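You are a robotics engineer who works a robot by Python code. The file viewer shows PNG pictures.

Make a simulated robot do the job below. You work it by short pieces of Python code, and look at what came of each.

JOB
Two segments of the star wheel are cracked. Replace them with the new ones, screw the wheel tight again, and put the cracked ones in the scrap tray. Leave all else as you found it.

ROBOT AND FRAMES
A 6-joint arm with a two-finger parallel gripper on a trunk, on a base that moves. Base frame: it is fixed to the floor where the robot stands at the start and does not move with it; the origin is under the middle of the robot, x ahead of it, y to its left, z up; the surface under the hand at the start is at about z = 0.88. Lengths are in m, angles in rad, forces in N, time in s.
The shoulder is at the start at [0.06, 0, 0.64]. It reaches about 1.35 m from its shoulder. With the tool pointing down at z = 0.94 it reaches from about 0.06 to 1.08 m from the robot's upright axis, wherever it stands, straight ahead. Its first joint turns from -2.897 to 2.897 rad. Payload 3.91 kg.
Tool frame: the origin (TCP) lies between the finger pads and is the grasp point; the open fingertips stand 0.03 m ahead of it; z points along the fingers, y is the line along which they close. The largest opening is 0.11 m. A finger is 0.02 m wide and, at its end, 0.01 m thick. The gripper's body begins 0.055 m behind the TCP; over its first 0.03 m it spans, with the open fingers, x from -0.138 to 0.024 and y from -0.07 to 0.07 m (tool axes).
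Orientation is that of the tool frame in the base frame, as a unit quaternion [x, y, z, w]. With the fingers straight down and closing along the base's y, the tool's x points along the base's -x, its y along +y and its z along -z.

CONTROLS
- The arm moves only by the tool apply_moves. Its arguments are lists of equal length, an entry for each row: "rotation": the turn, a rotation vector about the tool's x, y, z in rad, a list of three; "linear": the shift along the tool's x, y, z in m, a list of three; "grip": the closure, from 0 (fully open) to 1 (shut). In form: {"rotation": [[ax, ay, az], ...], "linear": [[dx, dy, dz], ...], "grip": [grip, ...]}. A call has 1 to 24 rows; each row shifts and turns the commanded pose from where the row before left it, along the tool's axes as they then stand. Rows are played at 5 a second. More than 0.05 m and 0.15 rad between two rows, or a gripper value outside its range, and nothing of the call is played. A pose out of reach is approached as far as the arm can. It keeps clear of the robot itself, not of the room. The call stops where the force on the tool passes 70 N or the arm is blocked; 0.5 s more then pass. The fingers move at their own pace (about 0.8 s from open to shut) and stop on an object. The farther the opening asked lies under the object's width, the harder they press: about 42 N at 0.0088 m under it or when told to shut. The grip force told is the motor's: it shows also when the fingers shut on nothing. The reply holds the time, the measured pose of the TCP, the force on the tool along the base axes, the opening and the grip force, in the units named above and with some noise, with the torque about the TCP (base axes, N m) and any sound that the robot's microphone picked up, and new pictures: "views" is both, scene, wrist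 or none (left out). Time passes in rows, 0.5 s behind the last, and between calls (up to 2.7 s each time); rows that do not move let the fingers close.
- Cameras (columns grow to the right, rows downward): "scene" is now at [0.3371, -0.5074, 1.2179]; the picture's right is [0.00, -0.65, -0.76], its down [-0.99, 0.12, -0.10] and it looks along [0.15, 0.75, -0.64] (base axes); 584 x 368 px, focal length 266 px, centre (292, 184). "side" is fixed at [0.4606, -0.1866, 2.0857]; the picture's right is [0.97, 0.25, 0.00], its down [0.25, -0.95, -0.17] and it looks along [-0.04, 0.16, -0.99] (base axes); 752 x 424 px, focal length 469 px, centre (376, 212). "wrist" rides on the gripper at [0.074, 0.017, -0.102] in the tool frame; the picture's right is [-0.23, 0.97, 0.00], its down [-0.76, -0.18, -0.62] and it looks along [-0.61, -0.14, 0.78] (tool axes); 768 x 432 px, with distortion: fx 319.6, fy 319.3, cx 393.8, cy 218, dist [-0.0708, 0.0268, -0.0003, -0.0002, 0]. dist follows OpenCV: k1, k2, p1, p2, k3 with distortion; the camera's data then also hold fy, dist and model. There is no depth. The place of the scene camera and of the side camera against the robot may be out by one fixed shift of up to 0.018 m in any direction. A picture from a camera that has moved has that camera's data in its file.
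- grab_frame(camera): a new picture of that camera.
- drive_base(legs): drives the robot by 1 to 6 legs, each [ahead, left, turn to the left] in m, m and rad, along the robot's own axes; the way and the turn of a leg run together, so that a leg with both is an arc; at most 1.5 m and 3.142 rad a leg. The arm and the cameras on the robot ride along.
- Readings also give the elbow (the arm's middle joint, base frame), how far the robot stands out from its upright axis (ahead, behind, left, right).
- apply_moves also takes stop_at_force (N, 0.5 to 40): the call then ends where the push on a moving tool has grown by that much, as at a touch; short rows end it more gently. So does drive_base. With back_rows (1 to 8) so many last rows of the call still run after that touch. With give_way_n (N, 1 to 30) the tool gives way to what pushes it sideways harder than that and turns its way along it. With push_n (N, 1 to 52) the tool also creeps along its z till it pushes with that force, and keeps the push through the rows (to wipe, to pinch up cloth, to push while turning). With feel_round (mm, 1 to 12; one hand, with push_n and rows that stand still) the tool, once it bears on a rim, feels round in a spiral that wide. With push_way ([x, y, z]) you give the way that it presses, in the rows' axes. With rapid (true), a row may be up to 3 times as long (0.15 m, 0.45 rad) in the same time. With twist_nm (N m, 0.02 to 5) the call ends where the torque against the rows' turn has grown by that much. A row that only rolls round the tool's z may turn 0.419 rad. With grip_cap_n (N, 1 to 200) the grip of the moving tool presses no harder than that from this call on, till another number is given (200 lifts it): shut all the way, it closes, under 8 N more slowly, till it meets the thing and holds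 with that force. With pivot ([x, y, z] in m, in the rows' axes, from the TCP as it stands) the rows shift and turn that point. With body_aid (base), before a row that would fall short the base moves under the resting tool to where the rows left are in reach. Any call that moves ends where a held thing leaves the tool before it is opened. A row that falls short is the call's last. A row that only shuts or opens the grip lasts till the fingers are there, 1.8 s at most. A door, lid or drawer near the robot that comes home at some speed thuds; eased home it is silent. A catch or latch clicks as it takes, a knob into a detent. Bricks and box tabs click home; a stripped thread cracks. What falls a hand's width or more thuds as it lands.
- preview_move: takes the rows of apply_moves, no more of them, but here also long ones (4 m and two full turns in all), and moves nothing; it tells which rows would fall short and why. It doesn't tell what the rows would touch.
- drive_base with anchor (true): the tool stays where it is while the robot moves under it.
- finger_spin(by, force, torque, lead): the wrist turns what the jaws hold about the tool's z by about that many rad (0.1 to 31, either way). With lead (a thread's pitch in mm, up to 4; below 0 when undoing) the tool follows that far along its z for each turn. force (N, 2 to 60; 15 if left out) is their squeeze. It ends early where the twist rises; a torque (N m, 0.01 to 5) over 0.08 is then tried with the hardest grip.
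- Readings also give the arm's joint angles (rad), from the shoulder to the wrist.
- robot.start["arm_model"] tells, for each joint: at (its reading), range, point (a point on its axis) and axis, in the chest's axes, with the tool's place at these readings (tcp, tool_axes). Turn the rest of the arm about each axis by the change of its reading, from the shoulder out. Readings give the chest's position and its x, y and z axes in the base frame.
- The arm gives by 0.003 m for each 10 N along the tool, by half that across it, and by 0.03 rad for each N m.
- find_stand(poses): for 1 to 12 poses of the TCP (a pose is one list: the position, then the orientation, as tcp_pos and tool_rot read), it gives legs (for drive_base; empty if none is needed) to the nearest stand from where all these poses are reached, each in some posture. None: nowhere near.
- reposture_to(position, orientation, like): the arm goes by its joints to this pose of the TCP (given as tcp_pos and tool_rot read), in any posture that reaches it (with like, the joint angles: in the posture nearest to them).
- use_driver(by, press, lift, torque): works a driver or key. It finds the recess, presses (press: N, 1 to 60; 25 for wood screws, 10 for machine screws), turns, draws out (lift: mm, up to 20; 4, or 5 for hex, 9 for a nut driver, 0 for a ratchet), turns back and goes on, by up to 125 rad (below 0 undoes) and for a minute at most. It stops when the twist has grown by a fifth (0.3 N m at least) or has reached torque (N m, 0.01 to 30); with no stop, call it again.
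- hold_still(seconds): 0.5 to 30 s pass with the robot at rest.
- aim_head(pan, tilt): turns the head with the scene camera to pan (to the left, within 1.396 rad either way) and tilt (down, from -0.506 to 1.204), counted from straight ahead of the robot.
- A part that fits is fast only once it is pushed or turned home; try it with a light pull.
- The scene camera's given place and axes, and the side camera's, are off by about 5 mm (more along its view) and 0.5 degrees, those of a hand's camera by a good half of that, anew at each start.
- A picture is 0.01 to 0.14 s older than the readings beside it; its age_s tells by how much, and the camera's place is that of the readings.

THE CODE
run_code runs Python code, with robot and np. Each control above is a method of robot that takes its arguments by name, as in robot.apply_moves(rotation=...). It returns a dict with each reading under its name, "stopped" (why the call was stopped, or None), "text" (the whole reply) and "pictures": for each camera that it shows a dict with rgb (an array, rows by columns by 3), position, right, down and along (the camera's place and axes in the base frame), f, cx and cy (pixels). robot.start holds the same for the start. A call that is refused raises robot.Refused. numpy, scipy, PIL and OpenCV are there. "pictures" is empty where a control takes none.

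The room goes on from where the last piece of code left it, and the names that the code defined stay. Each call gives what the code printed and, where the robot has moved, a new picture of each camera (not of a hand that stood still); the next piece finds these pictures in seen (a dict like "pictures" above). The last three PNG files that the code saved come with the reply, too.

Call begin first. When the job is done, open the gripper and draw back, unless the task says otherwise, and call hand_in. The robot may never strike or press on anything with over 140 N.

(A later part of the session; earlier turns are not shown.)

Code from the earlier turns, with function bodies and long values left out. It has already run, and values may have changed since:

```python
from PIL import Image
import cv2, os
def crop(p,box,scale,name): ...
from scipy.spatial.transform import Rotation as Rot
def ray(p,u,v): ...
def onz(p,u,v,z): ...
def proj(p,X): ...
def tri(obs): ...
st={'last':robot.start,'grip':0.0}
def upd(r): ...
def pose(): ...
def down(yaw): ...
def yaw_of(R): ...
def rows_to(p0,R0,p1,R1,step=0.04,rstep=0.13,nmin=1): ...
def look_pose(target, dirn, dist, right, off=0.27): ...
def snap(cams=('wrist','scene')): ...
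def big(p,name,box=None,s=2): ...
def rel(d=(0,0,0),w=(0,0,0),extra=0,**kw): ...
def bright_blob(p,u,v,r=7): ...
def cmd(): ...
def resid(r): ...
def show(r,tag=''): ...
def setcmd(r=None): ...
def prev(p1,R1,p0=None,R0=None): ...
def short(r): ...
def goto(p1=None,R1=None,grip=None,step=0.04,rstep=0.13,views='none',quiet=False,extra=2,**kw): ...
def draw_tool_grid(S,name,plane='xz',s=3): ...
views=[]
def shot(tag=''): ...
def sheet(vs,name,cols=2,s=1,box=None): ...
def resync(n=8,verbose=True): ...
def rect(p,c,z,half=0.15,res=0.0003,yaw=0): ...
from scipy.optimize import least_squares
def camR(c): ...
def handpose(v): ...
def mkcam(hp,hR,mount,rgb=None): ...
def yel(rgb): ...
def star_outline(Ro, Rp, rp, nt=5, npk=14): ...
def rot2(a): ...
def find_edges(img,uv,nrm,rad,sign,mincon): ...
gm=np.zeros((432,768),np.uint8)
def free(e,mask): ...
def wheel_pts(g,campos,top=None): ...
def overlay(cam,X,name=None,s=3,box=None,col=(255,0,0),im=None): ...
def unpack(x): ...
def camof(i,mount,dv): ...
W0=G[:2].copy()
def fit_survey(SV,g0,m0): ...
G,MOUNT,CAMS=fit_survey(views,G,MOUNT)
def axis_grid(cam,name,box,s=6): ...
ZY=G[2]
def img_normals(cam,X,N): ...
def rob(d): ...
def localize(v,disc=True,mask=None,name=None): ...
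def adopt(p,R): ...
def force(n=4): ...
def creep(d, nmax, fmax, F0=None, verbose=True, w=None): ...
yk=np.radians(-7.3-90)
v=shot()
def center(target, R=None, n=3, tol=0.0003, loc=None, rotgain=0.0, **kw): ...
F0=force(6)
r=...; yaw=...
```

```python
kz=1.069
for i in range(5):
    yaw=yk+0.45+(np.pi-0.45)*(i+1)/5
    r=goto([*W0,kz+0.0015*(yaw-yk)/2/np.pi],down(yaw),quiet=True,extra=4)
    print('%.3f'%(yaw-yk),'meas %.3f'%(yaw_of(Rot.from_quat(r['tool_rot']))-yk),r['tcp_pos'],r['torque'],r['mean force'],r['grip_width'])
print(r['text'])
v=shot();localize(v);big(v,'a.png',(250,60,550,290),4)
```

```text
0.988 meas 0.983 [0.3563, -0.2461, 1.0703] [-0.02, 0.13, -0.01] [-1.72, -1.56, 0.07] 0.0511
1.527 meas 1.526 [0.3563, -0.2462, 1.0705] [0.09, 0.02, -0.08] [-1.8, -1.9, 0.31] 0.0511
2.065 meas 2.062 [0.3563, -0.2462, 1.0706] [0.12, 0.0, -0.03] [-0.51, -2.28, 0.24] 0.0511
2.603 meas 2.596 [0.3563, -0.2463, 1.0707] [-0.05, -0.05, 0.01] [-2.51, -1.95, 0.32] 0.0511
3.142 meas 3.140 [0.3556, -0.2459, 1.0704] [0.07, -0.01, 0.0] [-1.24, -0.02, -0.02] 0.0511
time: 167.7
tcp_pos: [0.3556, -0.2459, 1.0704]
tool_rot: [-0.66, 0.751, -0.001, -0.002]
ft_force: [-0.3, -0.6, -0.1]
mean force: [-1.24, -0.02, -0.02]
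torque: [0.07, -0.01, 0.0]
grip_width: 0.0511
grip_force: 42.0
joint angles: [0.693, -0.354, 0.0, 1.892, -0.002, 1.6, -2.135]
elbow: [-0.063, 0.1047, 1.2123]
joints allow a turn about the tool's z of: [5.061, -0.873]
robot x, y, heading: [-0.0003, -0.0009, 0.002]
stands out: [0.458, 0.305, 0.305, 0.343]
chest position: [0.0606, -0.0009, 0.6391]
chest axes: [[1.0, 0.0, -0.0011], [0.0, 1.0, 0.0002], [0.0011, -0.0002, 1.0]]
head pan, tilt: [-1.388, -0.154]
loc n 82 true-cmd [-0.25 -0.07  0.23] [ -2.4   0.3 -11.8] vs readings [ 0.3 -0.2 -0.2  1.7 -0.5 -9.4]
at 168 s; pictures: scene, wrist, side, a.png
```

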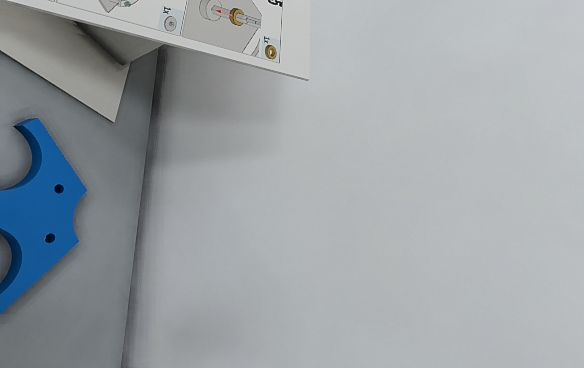

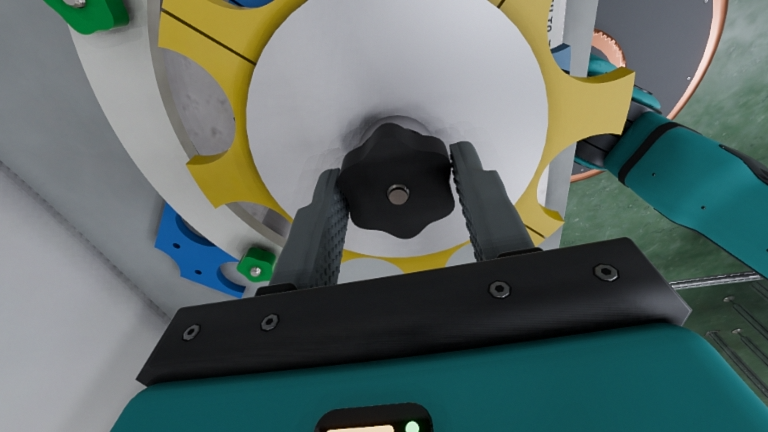

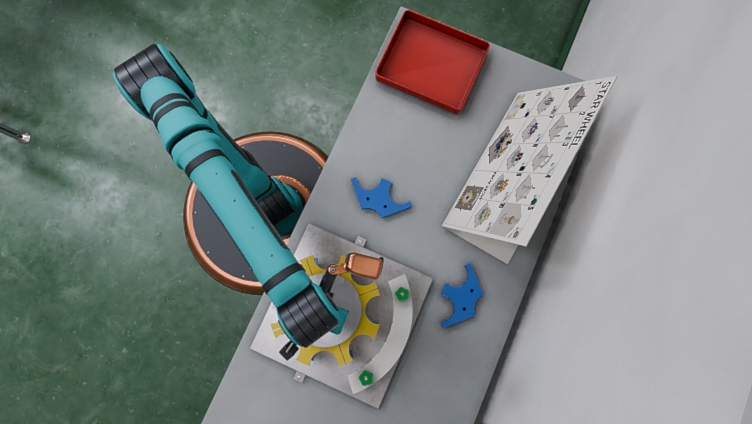

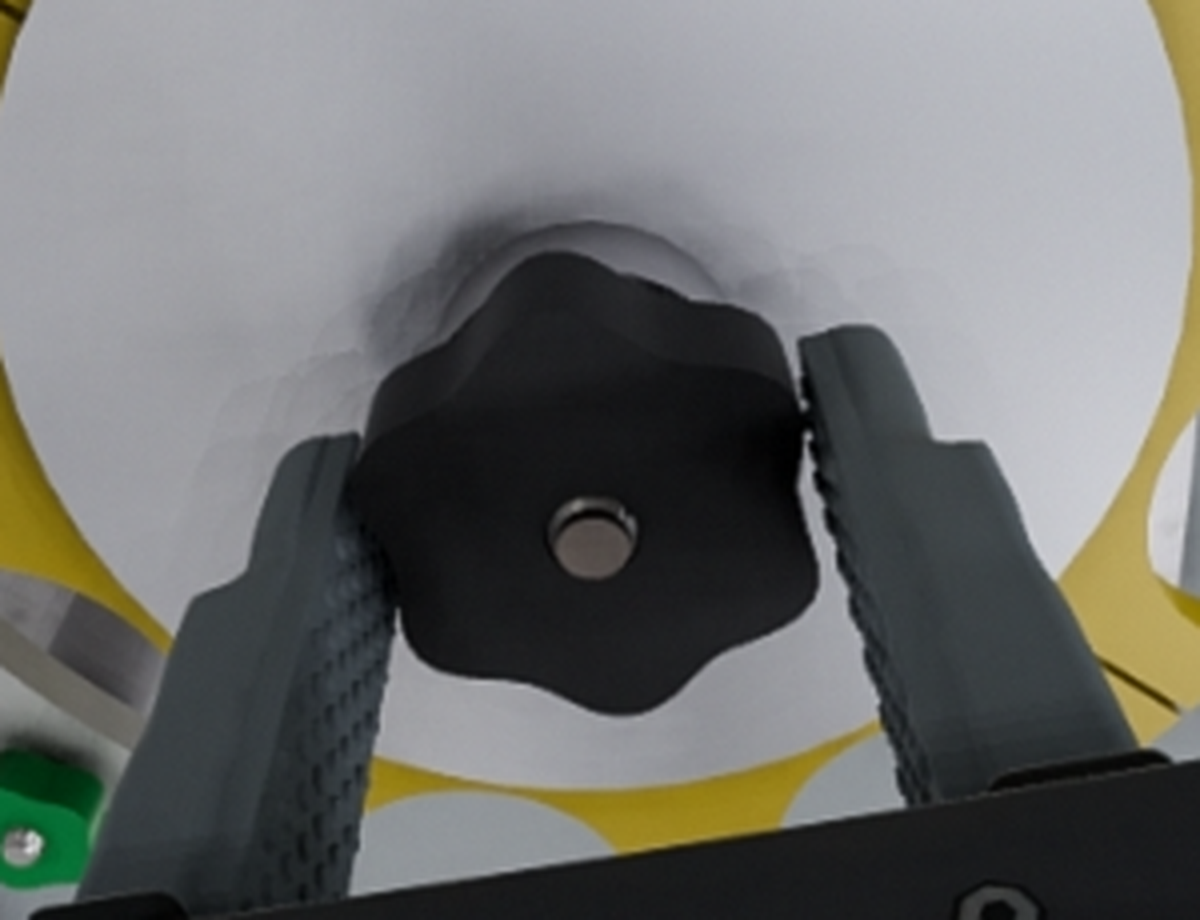

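```python
def raw(rows,views='none',**kw):
    # rows: (rotvec tool, shift tool, grip); keeps the commanded pose up to date
    p,R=cmd()
    for w,l,gp in rows: p=p+R.apply(l);R=R*Rot.from_rotvec(w)
    r=upd(robot.apply_moves(rotation=[list(map(float,a[0])) for a in rows],linear=[list(map(float,a[1])) for a in rows],grip=[float(a[2]) for a in rows],views=views,**kw))
    st['cp']=p;st['cR']=R;st['grip']=rows[-1][2]
    if r['stopped'] or short(r): show(r);setcmd(r)
    for k in r:
        if 'sound' in k or 'hear' in k: print('   SOUND',k,r[k])
    return r
Z3=[0,0,0];A=4*np.pi/3/10*0.99999
turned=np.pi
def undo_stroke():
    global turned
    r=raw([(Z3,Z3,0.35)]+[(Z3,Z3,0.35)]+[([0,0,A],Z3,0.35)]*10+[(Z3,Z3,0.35)]*3)
    if r['stopped'] or short(r): return 'err'
    r=raw([(Z3,Z3,0.5),(Z3,Z3,1.0)]+[(Z3,Z3,1.0)]*3);w0=r['grip_width'];F0=np.array(r['ft_force'])
    r=raw([([0,0,-A],Z3,1)]*3+[(Z3,[0,0,-0.0005],1)]+[([0,0,-A],Z3,1)]*4+[(Z3,[0,0,-0.0005],1)]+[([0,0,-A],Z3,1)]*3+[(Z3,Z3,1)]*5)
    if r['stopped'] or short(r): return 'err'
    turned+=10*A;F1=np.array(r['mean force'])
    r=raw([(Z3,[0,0,-0.002],1)]+[(Z3,Z3,1)]*5);F2=np.array(r['mean force'])
    print('turns %.2f'%(turned/2/np.pi),'z %.4f'%(st['cp'][2]-0.002),'w',w0,r['grip_width'],'F',F0,F1,'pull',F2,r['tcp_pos'])
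    if F2[2]>-2.2: return 'free'
    raw([(Z3,[0,0,0.002],1)]+[(Z3,Z3,1)]*2)
    return 'held'
for i in range(4):
    s=undo_stroke()
    if s!='held': break
print(s)
v=shot();localize(v);big(v,'a.png',(250,60,550,290),4)
```

```text
turns 1.17 z 1.0707 w 0.0513 0.0513 F [ 3.1 -1.6  0.7] [-0.82 -3.01  0.26] pull [-2.19 -3.1  -4.96] [0.356, -0.245, 1.0698]
turns 1.83 z 1.0717 w 0.0511 0.0511 F [-0.6 -0.4  0.7] [-2.37 -3.86  0.47] pull [-2.5  -2.43 -4.44] [0.3562, -0.2461, 1.0703]
turns 2.50 z 1.0727 w 0.0515 0.0515 F [ 2.2 -2.2  0.4] [-1.73 -1.67  0.58] pull [-2.16 -2.52 -4.82] [0.3566, -0.2455, 1.0727]
turns 3.17 z 1.0737 w 0.0514 0.0514 F [ 2.9 -1.4 -0.8] [-1.36 -1.5   0.36] pull [-1.92 -2.63 -4.96] [0.3574, -0.2459, 1.0735]
held
loc n 83 true-cmd [-0.22 -0.27 -0.67] [ -3.4  -0.3 -14.3] vs readings [-0.5 -0.  -0.3  1.8 -0.7 -9. ]
at 211 s; pictures: scene, wrist, side, a.png
```

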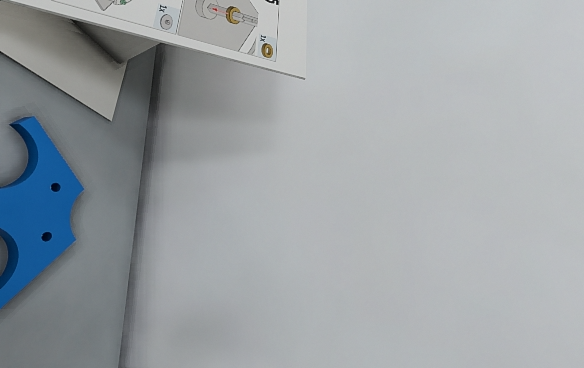

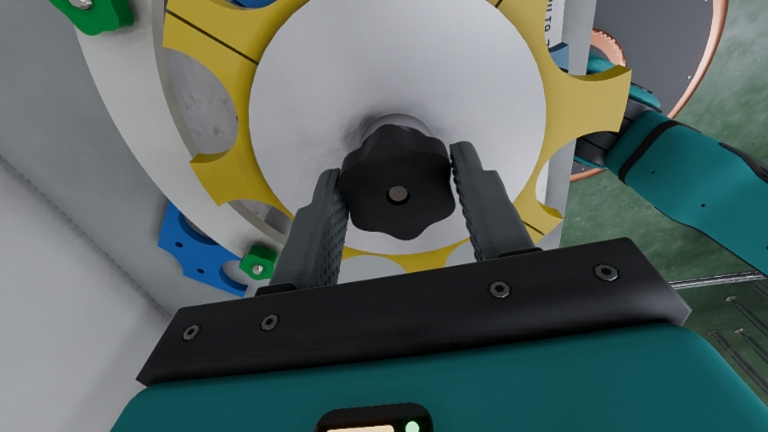

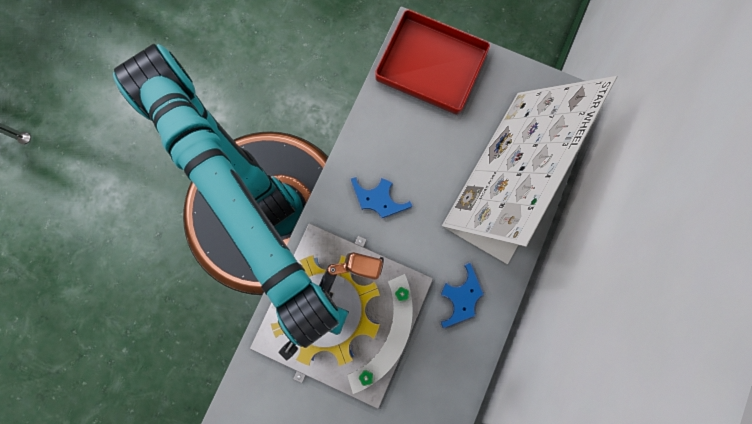

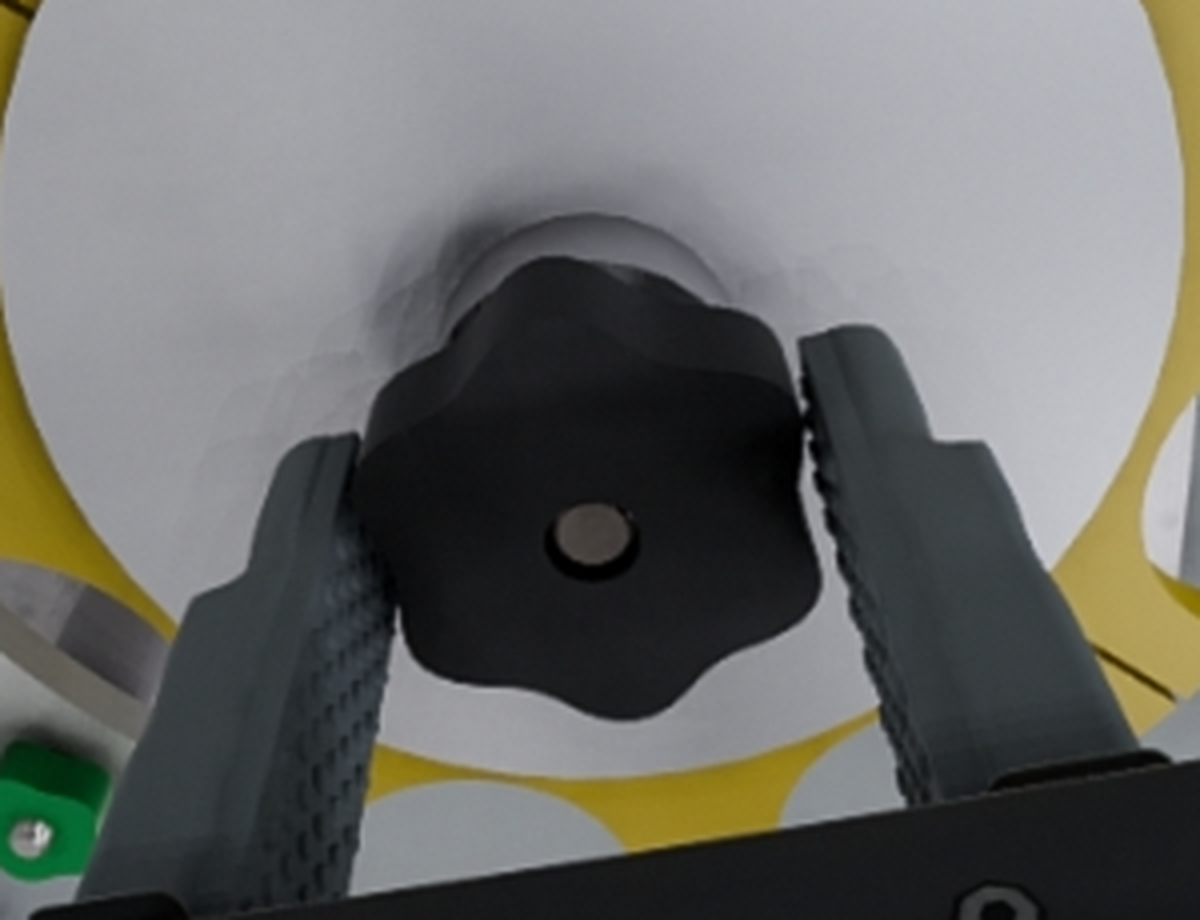

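```python
raw([(Z3,st['cR'].inv().apply([-0.0002,-0.0003,0]),1)])
for i in range(12):
    s=undo_stroke()
    if s!='held': break
print(s)
v=shot();localize(v);big(v,'a.png',(250,60,550,290),4)
```

```text
turns 3.83 z 1.0747 w 0.0513 0.0513 F [ 1.2 -0.2 -0.3] [-0.39 -0.33  0.23] pull [-1.32  1.05 -6.18] [0.3566, -0.2455, 1.0758]
turns 4.50 z 1.0757 w 0.0514 0.0514 F [-3.6 -3.   0. ] [ 1.    1.59 -0.05] pull [ 0.04  0.2  -0.37] [0.3565, -0.2447, 1.0767]
free
loc n 86 true-cmd [-0.17  0.59 -0.57] [-2.6 -1.9 -7.5] vs readings [-0.3 -0.9  0.1  1.3 -0.4 -9.9]
at 232 s; pictures: scene, wrist, side, a.png
```

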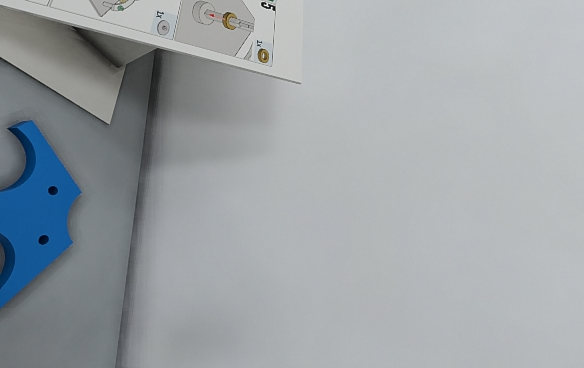

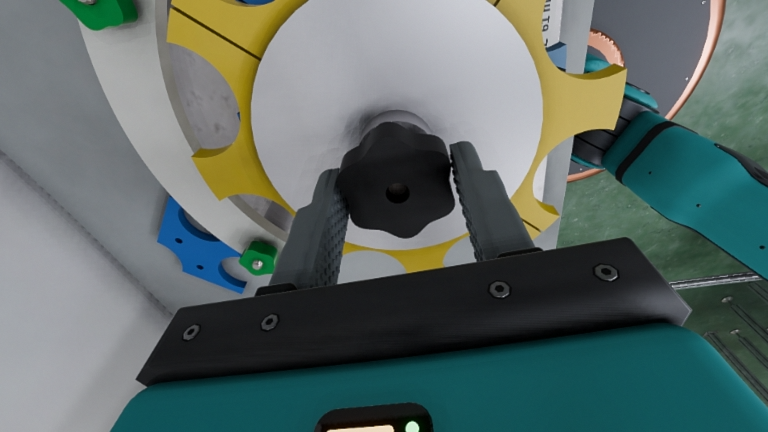

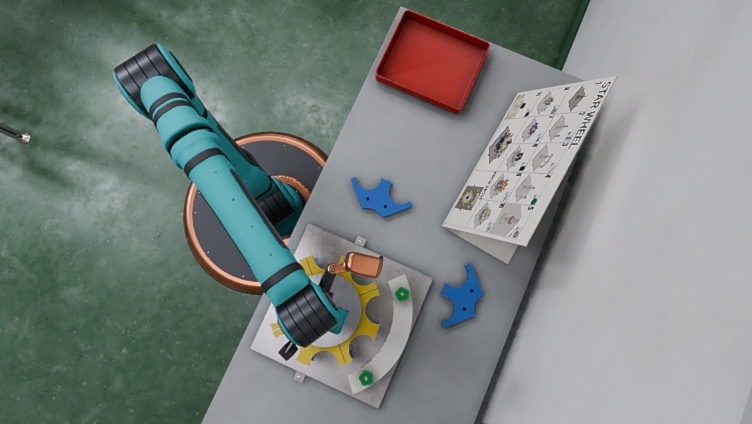

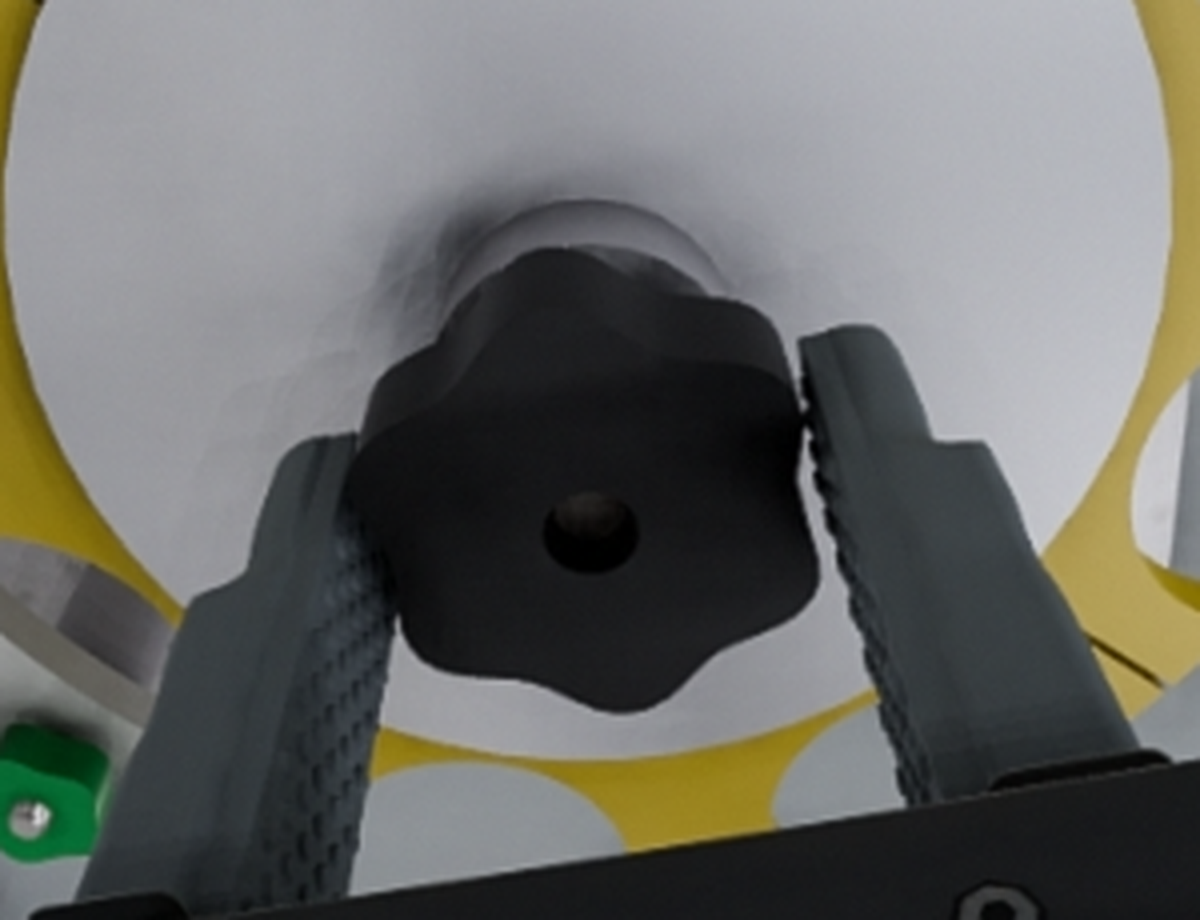

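```python
KNOB_FREE=cmd()
F0=force(4)
for i in range(5):
    p,R=cmd();r=goto(p+[0,0,0.005],step=0.0025,quiet=True,extra=3);print(r['tcp_pos'],r['mean force'],r['grip_width'])
r=goto(cmd()[0]+[0,0,0.05],step=0.015)
v=shot('knob held');VK=v;big(v,'a.png',(250,60,550,290),4)
Wp=robot.start['pictures']['wrist']
print([onz(Wp,*uv,0.88) for uv in[(2,90),(100,210),(168,298)]])
TH0=G[3]+0.010
def seg_pose(k,z,r=0.111):
    a=TH0+k*np.pi/2; return np.r_[W0+r*np.array([np.cos(a),np.sin(a)]),z],a
pA,aA=seg_pose(1,0.955);pB,aB=seg_pose(2,0.955);aB-=2*np.pi
def prev_path(wps):
    p,R=cmd();L=[];W=[]
    for p1,R1 in wps:
        l,w=rows_to(p,R,np.array(p1,float),R1,0.3,0.7);L+=l;W+=w;p,R=np.array(p1,float),R1
    return len(L),robot.preview_move(rotation=W,linear=L,grip=[st['grip']]*len(L))['text']
print(prev_path([(pA+[0,0,0.2],down(aA)),(pA+[0,0,0.1],down(aA)),(pA,down(aA))]))
print(prev_path([([*W0,1.15],down(-0.9)),(pB+[0,0,0.2],down(aB)),(pB+[0,0,0.1],down(aB)),(pB+[0,0,0.05],down(aB)),(pB,down(aB))]))
```

```text
[0.3557, -0.2454, 1.0833] [0.17, 0.2, -1.03] 0.0514
[0.3557, -0.2449, 1.0876] [-0.2, 0.43, -0.57] 0.0514
[0.3559, -0.2451, 1.0918] [-0.17, 0.37, -0.82] 0.0514
[0.3562, -0.2449, 1.0969] [-0.44, -0.12, -0.48] 0.0514
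[0.3566, -0.2451, 1.1022] [0.06, -0.09, -0.62] 0.0514
 t 239.5 p [ 0.3555 -0.2449  1.1521] yaw 1.445 dp [-0.6  0.7 -0.6] dr [-4. -1.  1.] F [-0.19, 0.4, 0.2] T [-0.03, -0.03, 0.0] w 0.0514 gf 41.4 
[array([ 0.1366, -1.0486,  0.88  ]), array([ 0.3123, -1.0808,  0.88  ]), array([ 0.5272, -1.1212,  0.88  ])]
(3, 'every row is in reach')
(11, 'every row is in reach')
at 240 s; pictures: scene, wrist, side, a.png
```

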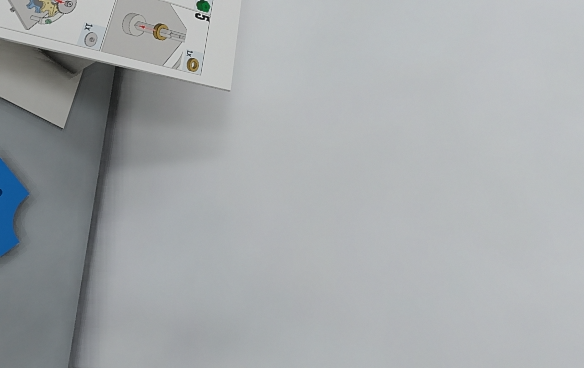

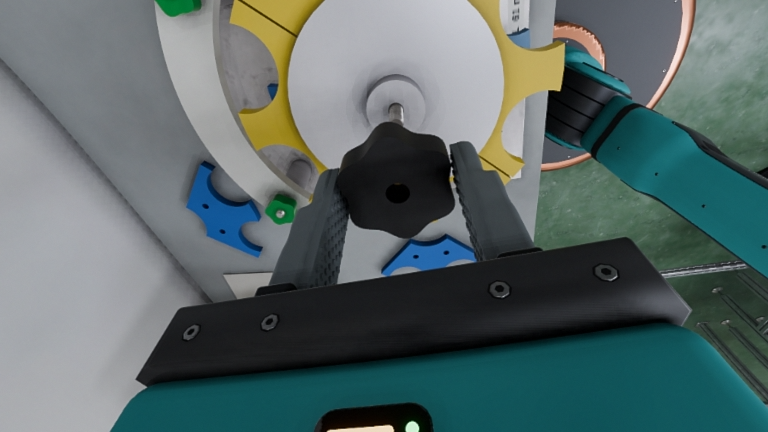

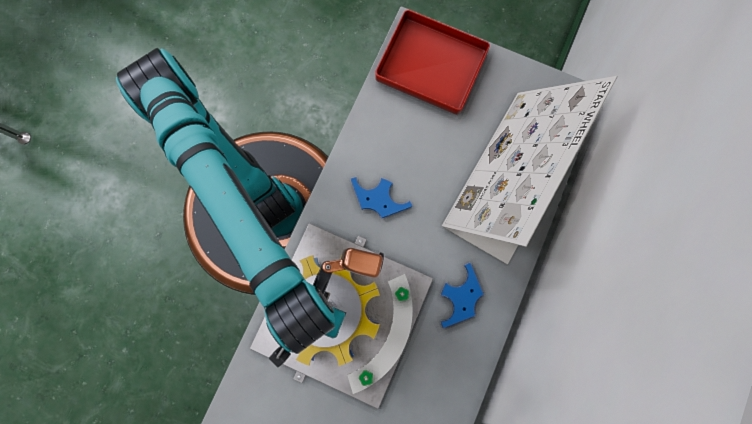

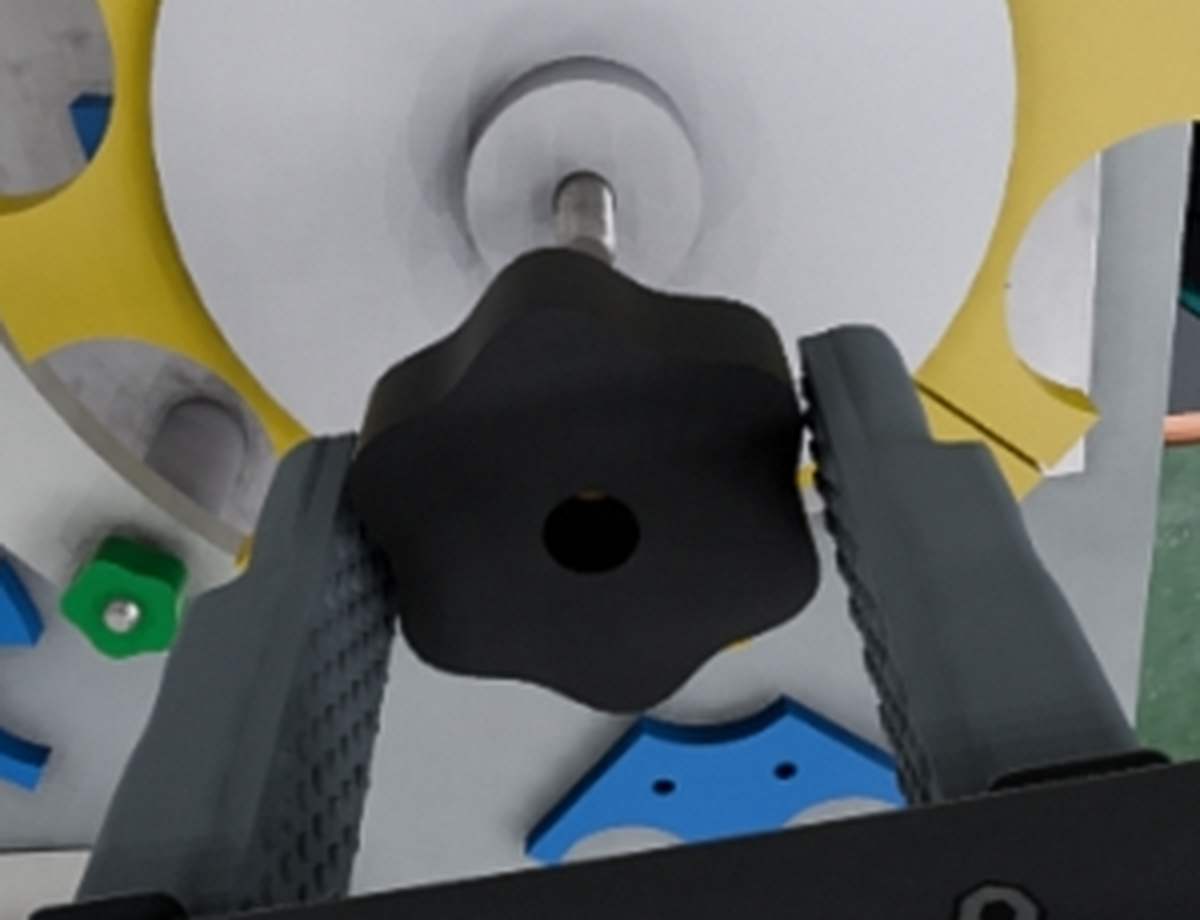

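```python
KN=np.array([0.47,-0.58]);ykn=1.4434-2*np.pi/3
r=goto([*KN,1.15],down(ykn))
r=goto([*KN,0.925],down(ykn),step=0.03)
creep([0,0,-0.001],20,2.5)
```

```text
t 244.7 p [ 0.4689 -0.5802  1.1481] yaw -0.652 dp [-1.1 -0.2 -1.9] dr [-4. -1. -1.] F [-0.08, -0.12, -0.7] T [0.01, -0.01, -0.02] w 0.0514 gf 41.9 
 t 246.8 p [ 0.4684 -0.5791  0.9244] yaw -0.652 dp [-1.6  0.9 -0.6] dr [-4. -1. -1.] F [0.49, -0.36, -1.91] T [-0.02, 0.01, 0.02] w 0.0514 gf 41.6 
  z 0.9240 read [0.4684, -0.5805, 0.9239] dF [-0.1  0.4  0.1] T [0.0, -0.02, -0.02] w 0.0514
  z 0.9230 read [0.4686, -0.5804, 0.9232] dF [-0.2  0.2 -0.2] T [0.02, -0.02, 0.02] w 0.0514
  z 0.9220 read [0.4687, -0.5813, 0.922] dF [0.  0.2 0.2] T [0.01, -0.01, 0.0] w 0.0514
  z 0.9210 read [0.4687, -0.5808, 0.9216] dF [-0.2 -0.1 -0.2] T [0.0, -0.03, 0.03] w 0.0514
  z 0.9200 read [0.4704, -0.5806, 0.9201] dF [-0.3  0.1 -0.2] T [-0.03, 0.02, 0.0] w 0.0514
  z 0.9190 read [0.4695, -0.5806, 0.9186] dF [-0.3  0.2  0.1] T [-0.05, 0.04, 0.01] w 0.0514
  z 0.9180 read [0.4705, -0.5793, 0.9176] dF [-0.4  0.4 -0.4] T [0.01, -0.04, -0.02] w 0.0514
  z 0.9170 read [0.4688, -0.5801, 0.9159] dF [-0.6  0.2 -0.1] T [0.0, -0.01, 0.02] w 0.0514
  z 0.9160 read [0.4699, -0.5804, 0.9154] dF [-0.1  0.3  0.2] T [-0.01, -0.01, 0.01] w 0.0514
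  z 0.9150 read [0.4687, -0.5799, 0.9153] dF [0.1 0.1 1.5] T [-0.01, -0.01, 0.0] w 0.0514
  z 0.9140 read [0.4687, -0.5799, 0.9153] dF [-0.4  1.   4.8] T [0.05, -0.01, 0.03] w 0.0514
at 260 s; pictures: scene, wrist, side
```

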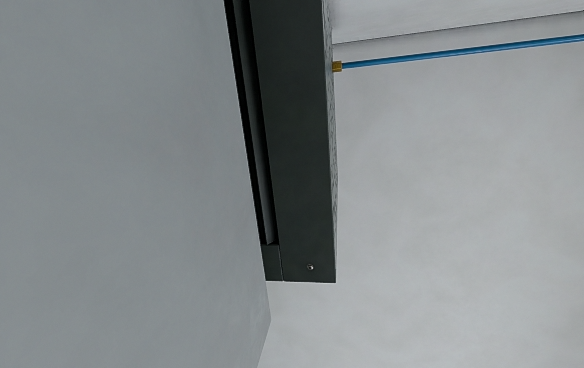

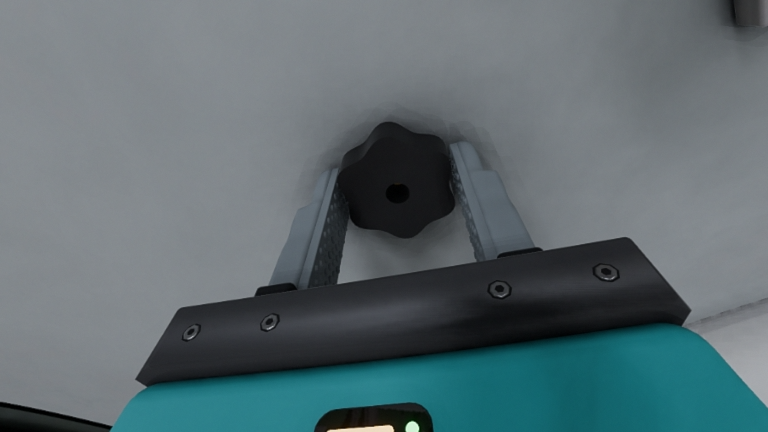

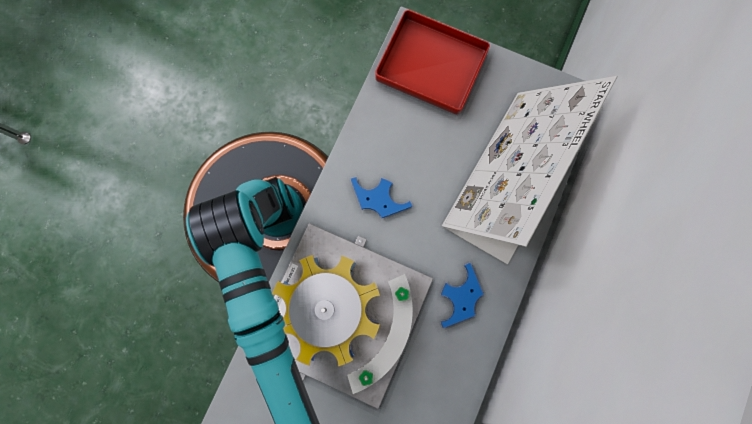

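```python
r=goto([*KN,0.915],quiet=True)
r=goto(grip=0.3,extra=3)
v=shot('knob on table');VKT=v;KNOB_TAB=cmd()
r=goto([*KN,0.97],step=0.02,quiet=True)
r=goto([*KN,1.14],quiet=True)
ykd=TH0-np.pi/4+0.0
r=goto([*W0,1.14],down(ykd))
def fit_wheel(vs,disc=True):
    # wheel angle (and the disc's centre) from pictures, the hub's centre being known
    global G
    out=[]
    for v in vs:
        hp,hR=handpose(v);x=np.zeros(9);Y=yel(v['rgb'])
        cf=lambda x:mkcam(hp+x[:3],Rot.from_rotvec(x[3:6])*hR,MOUNT,v['rgb'])
        def pts(x,top=None):
            g=G.copy();g[3]+=x[6];X,N,top,isd=wheel_pts(g,cf(x)['position'],top);X[isd,:2]+=x[7:9];return X,N,top,isd
        for rad in(6,3,2):
            cam=cf(x);X,N,top,isd=pts(x);uv,nn=img_normals(cam,X,N);nn[isd]*=-1
            e,ok=find_edges(Y,uv,nn,rad,-1,20);ok&=free(e,gm)&free(uv,gm)&((top&disc)|~isd)
            f=lambda x:np.r_[rob(((proj(cf(x),pts(x,top)[0][ok])-e[ok])*nn[ok]).sum(1)/0.4),x[:3]/0.0006,x[3:6]/0.0012,x[6]/0.05,x[7:]/0.002]
            x=least_squares(f,x,x_scale=1e-3).x
        print('fit',ok.sum(),(x*1000).round(1));out.append(x)
    return np.array(out)
v=shot();o=fit_wheel([v,VK]);big(v,'a.png',(250,40,550,270),4)
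```

```text
t 262.1 p [ 0.4694 -0.5808  0.9152] yaw -0.649 dp [-0.6 -0.8  0.2] dr [3. 1. 2.] F [-0.23, -0.08, 0.34] T [0.0, 0.02, -0.02] w 0.0771 gf 0.0 
 t 268.2 p [ 0.3557 -0.2443  1.1406] yaw -0.943 dp [-0.6  1.   0.6] dr [-3.  4.  1.] F [-0.12, 0.47, -0.22] T [0.01, -0.02, 0.01] w 0.0771 gf 0.1 
fit 126 [ 0.3  0.4 -0.4 -0.3 -0.3 -0.  17.4  0.2 -0.1]
fit 87 [ 0.  -0.2 -0.2 -0.3 -0.6 -0.  17.6  0.2  0. ]
at 269 s; pictures: scene, wrist, side, a.png
```

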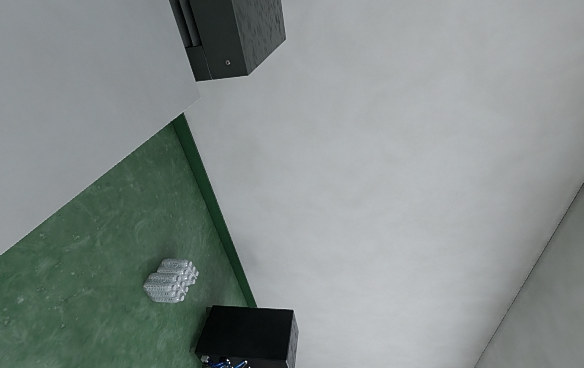

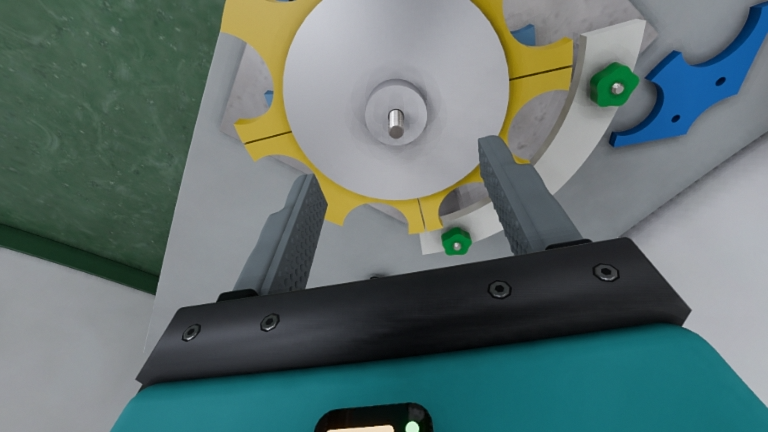

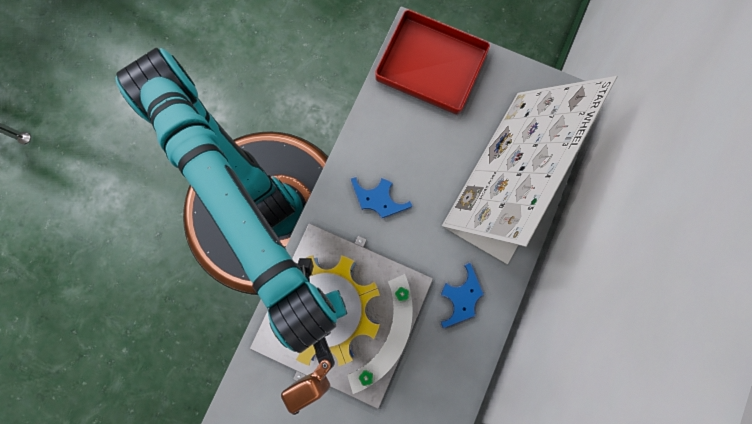

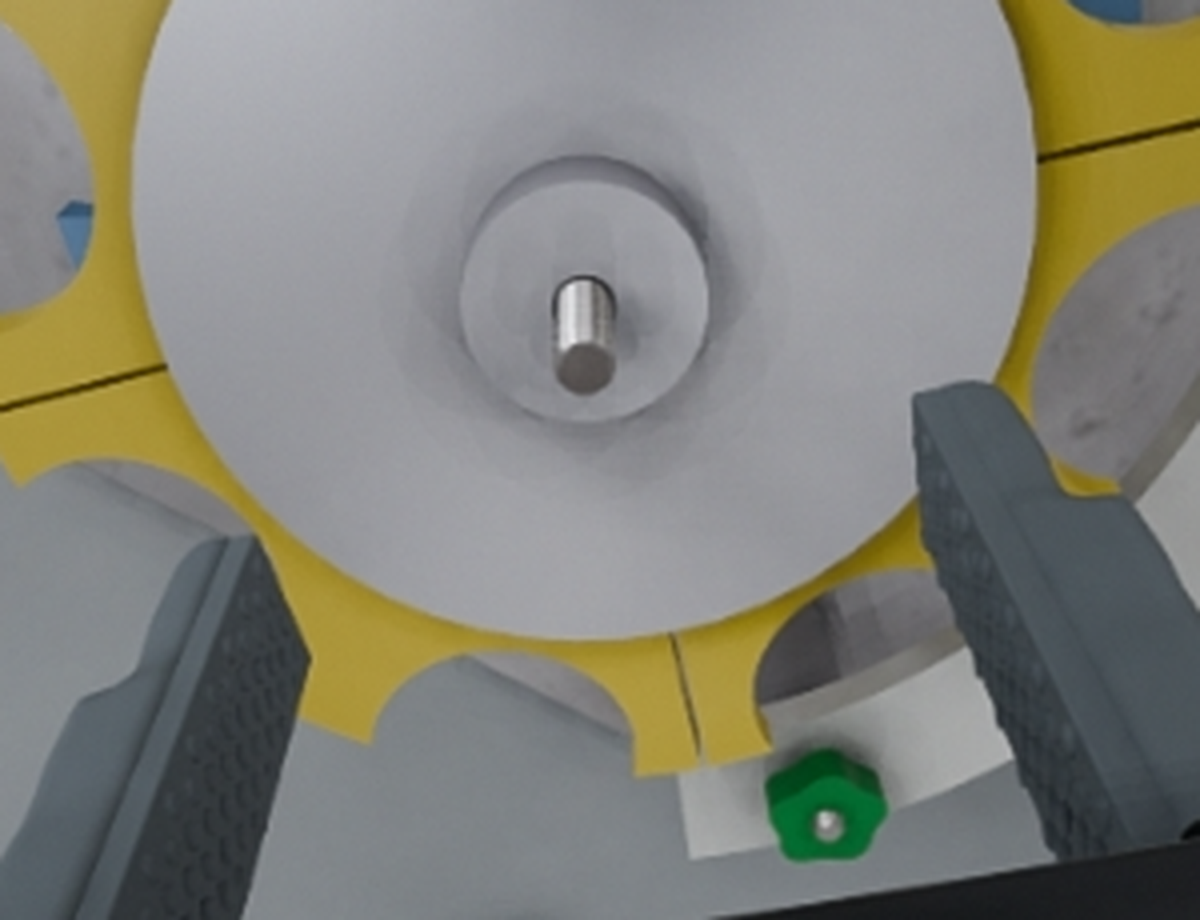

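```python
G0=G.copy();G[3]+=0.0175;TH0=G[3]
TC=mkcam(np.zeros(3),Rot.identity(),MOUNT)
def gmask(w):
    m=np.zeros((432,768),np.uint8)
    cv2.fillPoly(m,[np.array([[120,432],[128,370],[172,300],[630,230],[700,320],[768,390],[768,432]])],1)
    for s in(-1,1):
        X=np.array([[x,s*y,z] for x in(-0.0115,0.0115) for y,z in[(w/2-0.0015,0.032),(w/2+0.013,0.032),(w/2+0.02,0.008),(w/2-0.0015,-0.05),(w/2+0.026,-0.05)]])
        cv2.fillConvexPoly(m,cv2.convexHull(proj(TC,X).astype(np.int32)),1)
    return m
_loc=localize
def localize(v,disc=True,mask=None,name=None): return _loc(v,disc,gmask(v['w']) if mask is None else mask,name)
r=goto([*W0,1.075],down(ykd),step=0.02,quiet=True)
r=goto([*W0,1.050],down(ykd),step=0.01,quiet=True)
center([*W0,1.050],down(ykd),n=2)
F0=force(6);print(F0)
r=goto(grip=0.58,extra=2,quiet=True)
r=goto(grip=1.0,extra=6);v=shot();DISC_GRIP=v;localize(v)
for i in range(4):
    p,R=cmd();r=goto(p+[0,0,0.002 if i<2 else 0.005],step=0.0025,quiet=True,extra=4);print(r['tcp_pos'],r['mean force'],r['torque'],r['grip_width'])
```

```text
loc n 76 true-cmd [ 0.62  1.11 -0.57] [-2.6  3.6  0.8] vs readings [ 0.1  0.3 -0.3 -1.1 -0.   0.4]
loc n 76 true-cmd [ 0.02 -0.29 -0.5 ] [-3.   3.4  0.8] vs readings [ 0.1  0.   0.2 -0.4  0.   0.2]
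[-0.16  0.1   0.09]
 t 278.4 p [ 0.3558 -0.2459  1.0508] yaw -0.943 dp [-0.5 -0.6  0.8] dr [3. 1. 1.] F [0.81, 0.16, 0.11] T [0.0, -0.07, 0.01] w 0.0416 gf 42.0 
loc n 89 true-cmd [-0.02 -0.27  0.66] [1.1 2.2 0.9] vs readings [ 1.   0.3  0.3 -1.1  1.3  0.2]
[0.3564, -0.2463, 1.0523] [0.2, 0.13, -3.27] [-0.01, 0.0, -0.01] 0.0416
[0.3551, -0.2448, 1.0542] [0.03, -0.12, -3.76] [0.04, -0.01, 0.0] 0.0416
[0.3557, -0.2456, 1.0591] [1.38, -0.13, -3.94] [0.03, -0.03, -0.01] 0.0416
[0.3558, -0.2466, 1.0649] [0.2, 0.44, -3.63] [0.01, -0.04, 0.04] 0.0416
at 284 s; pictures: scene, wrist, side
```

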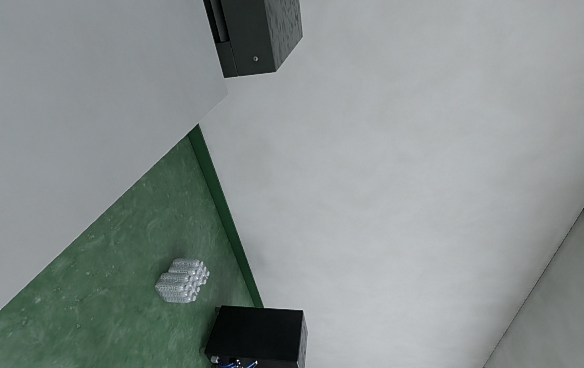

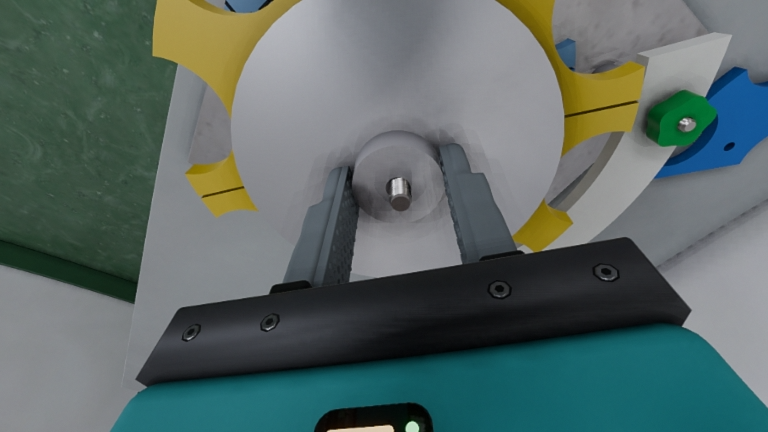

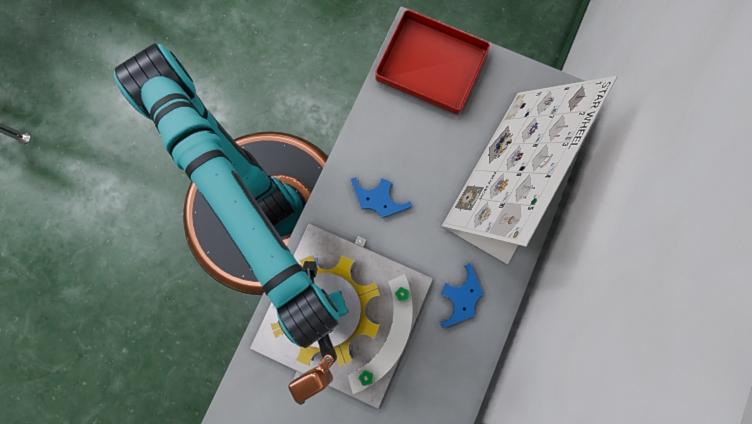

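```python
r=goto(cmd()[0]+[0,0,0.04],step=0.004)
r=goto([*W0,1.14],step=0.015,quiet=True)
VD=shot('disc held')
DS=np.array([0.44,-0.73])
r=goto([*DS,1.14],step=0.03)
r=goto([*DS,0.927],step=0.025)
hit,F=creep([0,0,-0.001],15,5.0)
print(hit)
```

```text
t 286.2 p [ 0.3562 -0.2462  1.1042] yaw -0.942 dp [-0.1 -0.9  0.2] dr [1. 2. 1.] F [-0.02, -0.3, -3.2] T [-0.04, 0.01, 0.0] w 0.0416 gf 41.8 
 t 292.7 p [ 0.4405 -0.7313  1.1398] yaw -0.942 dp [ 0.5 -1.3 -0.2] dr [2. 4. 1.] F [-0.13, -0.29, -3.53] T [-0.01, 0.02, 0.0] w 0.0416 gf 42.0 
 t 295.0 p [ 0.4404 -0.7296  0.9283] yaw -0.942 dp [0.4 0.4 1.3] dr [2. 4. 1.] F [0.22, -0.38, -4.61] T [0.01, 0.03, -0.04] w 0.0416 gf 41.7 
  z 0.9260 read [0.44, -0.7307, 0.926] dF [-0.2 -0.1 -0.2] T [-0.02, 0.01, 0.01] w 0.0416
  z 0.9250 read [0.4405, -0.7304, 0.9274] dF [ 0.1 -0.  -0. ] T [0.01, 0.03, 0.0] w 0.0416
  z 0.9240 read [0.4396, -0.7295, 0.9247] dF [ 0.  -0.1  0. ] T [0.02, -0.03, 0.01] w 0.0416
  z 0.9230 read [0.4405, -0.7302, 0.9233] dF [-0.5  0.1  0. ] T [0.02, -0.01, -0.03] w 0.0416
  z 0.9220 read [0.4399, -0.7312, 0.9228] dF [-0.5 -0.3 -0.3] T [0.02, 0.03, 0.0] w 0.0416
  z 0.9210 read [0.44, -0.73, 0.9224] dF [-0.4  0.3  0. ] T [0.0, 0.01, -0.04] w 0.0416
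  z 0.9200 read [0.4401, -0.7309, 0.9208] dF [ 0.  -0.1 -0.3] T [-0.01, -0.02, -0.01] w 0.0416
  z 0.9190 read [0.4403, -0.7293, 0.9193] dF [ 0.1 -0.1 -0.1] T [0.02, -0.01, -0.02] w 0.0416
  z 0.9180 read [0.4406, -0.7294, 0.919] dF [-0.5  0.1  1.6] T [-0.01, 0.03, 0.02] w 0.0416
  z 0.9170 read [0.4399, -0.7293, 0.9189] dF [-0.3  0.3  4.9] T [-0.22, 0.23, 0.01] w 0.0416
  z 0.9160 read [0.4401, -0.7293, 0.9188] dF [-0.7  0.8  6.8] T [-0.03, 0.09, 0.04] w 0.0416
True
at 308 s; pictures: scene, wrist, side
```

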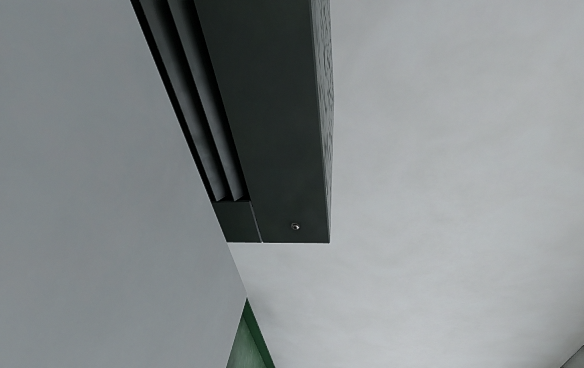

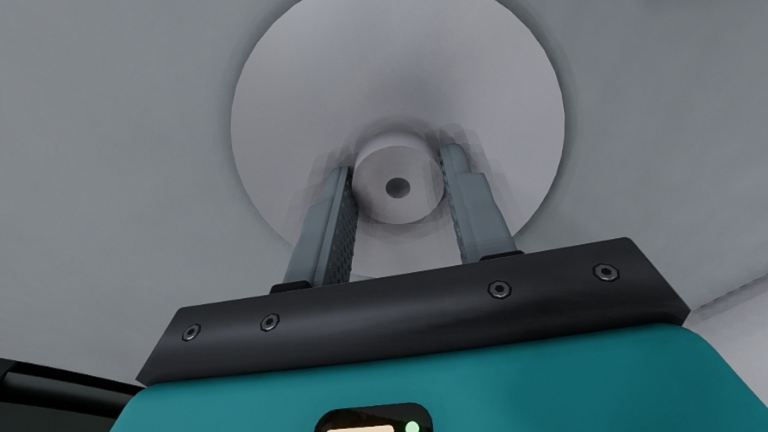

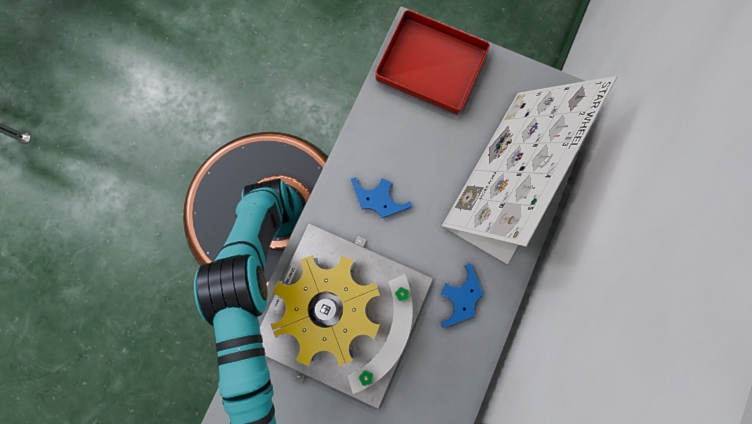

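```python
r=goto([*DS,0.9175],quiet=True)
r=goto(grip=0.35,extra=3)
r=goto([*DS,0.919],quiet=True)
VDT=shot('disc on table')
r=goto([*DS,0.97],step=0.02,quiet=True)
r=goto([*DS,1.14],quiet=True,grip=0.0)
n0=len(views)
for yaw,z,off in [(-1.7,1.13,0.0),(-0.15,1.13,0.0),(1.42,1.11,-0.03)]:
    R=down(yaw);p=np.r_[W0,z]+R.apply([off,0,0])
    r=goto(p,R);shot('open')
OV=views[n0:]
fit_wheel(OV,disc=False)
def vcam(v,disc=False):
    p,R=localize(v,disc=disc);return mkcam(p,R,MOUNT,v['rgb'])
OC=[vcam(v) for v in OV]
Image.fromarray(rect(OC[0],W0,ZY,0.09,0.00018,TH0)).save('a.png')
Image.fromarray(rect(OC[1],W0,ZY,0.09,0.00018,TH0)).save('b.png')
big(OV[2],'c.png',(200,0,600,290),4)
```

```text
t 310.4 p [ 0.4395 -0.7294  0.9165] yaw -0.942 dp [-0.5  0.6 -1. ] dr [2. 4. 1.] F [0.06, 0.09, -0.02] T [-0.04, -0.01, 0.01] w 0.0719 gf 0.2 
 t 318.1 p [ 0.3563 -0.2458  1.1292] yaw -1.697 dp [-0.  -0.5 -0.8] dr [0. 0. 3.] F [-0.06, 0.36, 0.03] T [-0.01, 0.02, -0.01] w 0.1097 gf 0.0 
 t 321.5 p [ 0.3562 -0.2453  1.1297] yaw -0.146 dp [-0.1 -0.  -0.3] dr [0. 4. 4.] F [-0.1, 0.21, 0.1] T [0.01, -0.02, -0.02] w 0.1097 gf 0.1 
 t 325.2 p [ 0.3614 -0.2149  1.1109] yaw 1.421 dp [0.5 0.7 0.9] dr [-1.  2.  1.] F [-0.3, 0.53, -0.16] T [0.0, -0.01, -0.01] w 0.1097 gf 0.0 
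fit 101 [-0.2  0.2 -0.1  0.1  0.1  0.  -0.6  0.   0. ]
fit 101 [ 0.1 -0.2 -0.4  0.  -0.1 -0.   0.1  0.   0. ]
fit 79 [ 0.1 -0.1 -0.4  0.4 -0.6  0.  -1.9  0.   0. ]
loc n 101 true-cmd [-0.28 -0.84 -0.2 ] [ 0.  -0.5  3.7] vs readings [-0.1  0.2 -0.1  0.2  0.2  0.5]
loc n 101 true-cmd [0.03 0.05 0.42] [0.2 3.5 2.4] vs readings [ 0.1 -0.2 -0.4  0.1 -0.1 -0.1]
loc n 79 true-cmd [0.26 0.48 0.63] [-3.2  0.5  1.7] vs readings [ 0.  -0.  -0.4  0.2 -0.9  1.5]
at 326 s; pictures: scene, wrist, side, a.png, b.png, c.png
```

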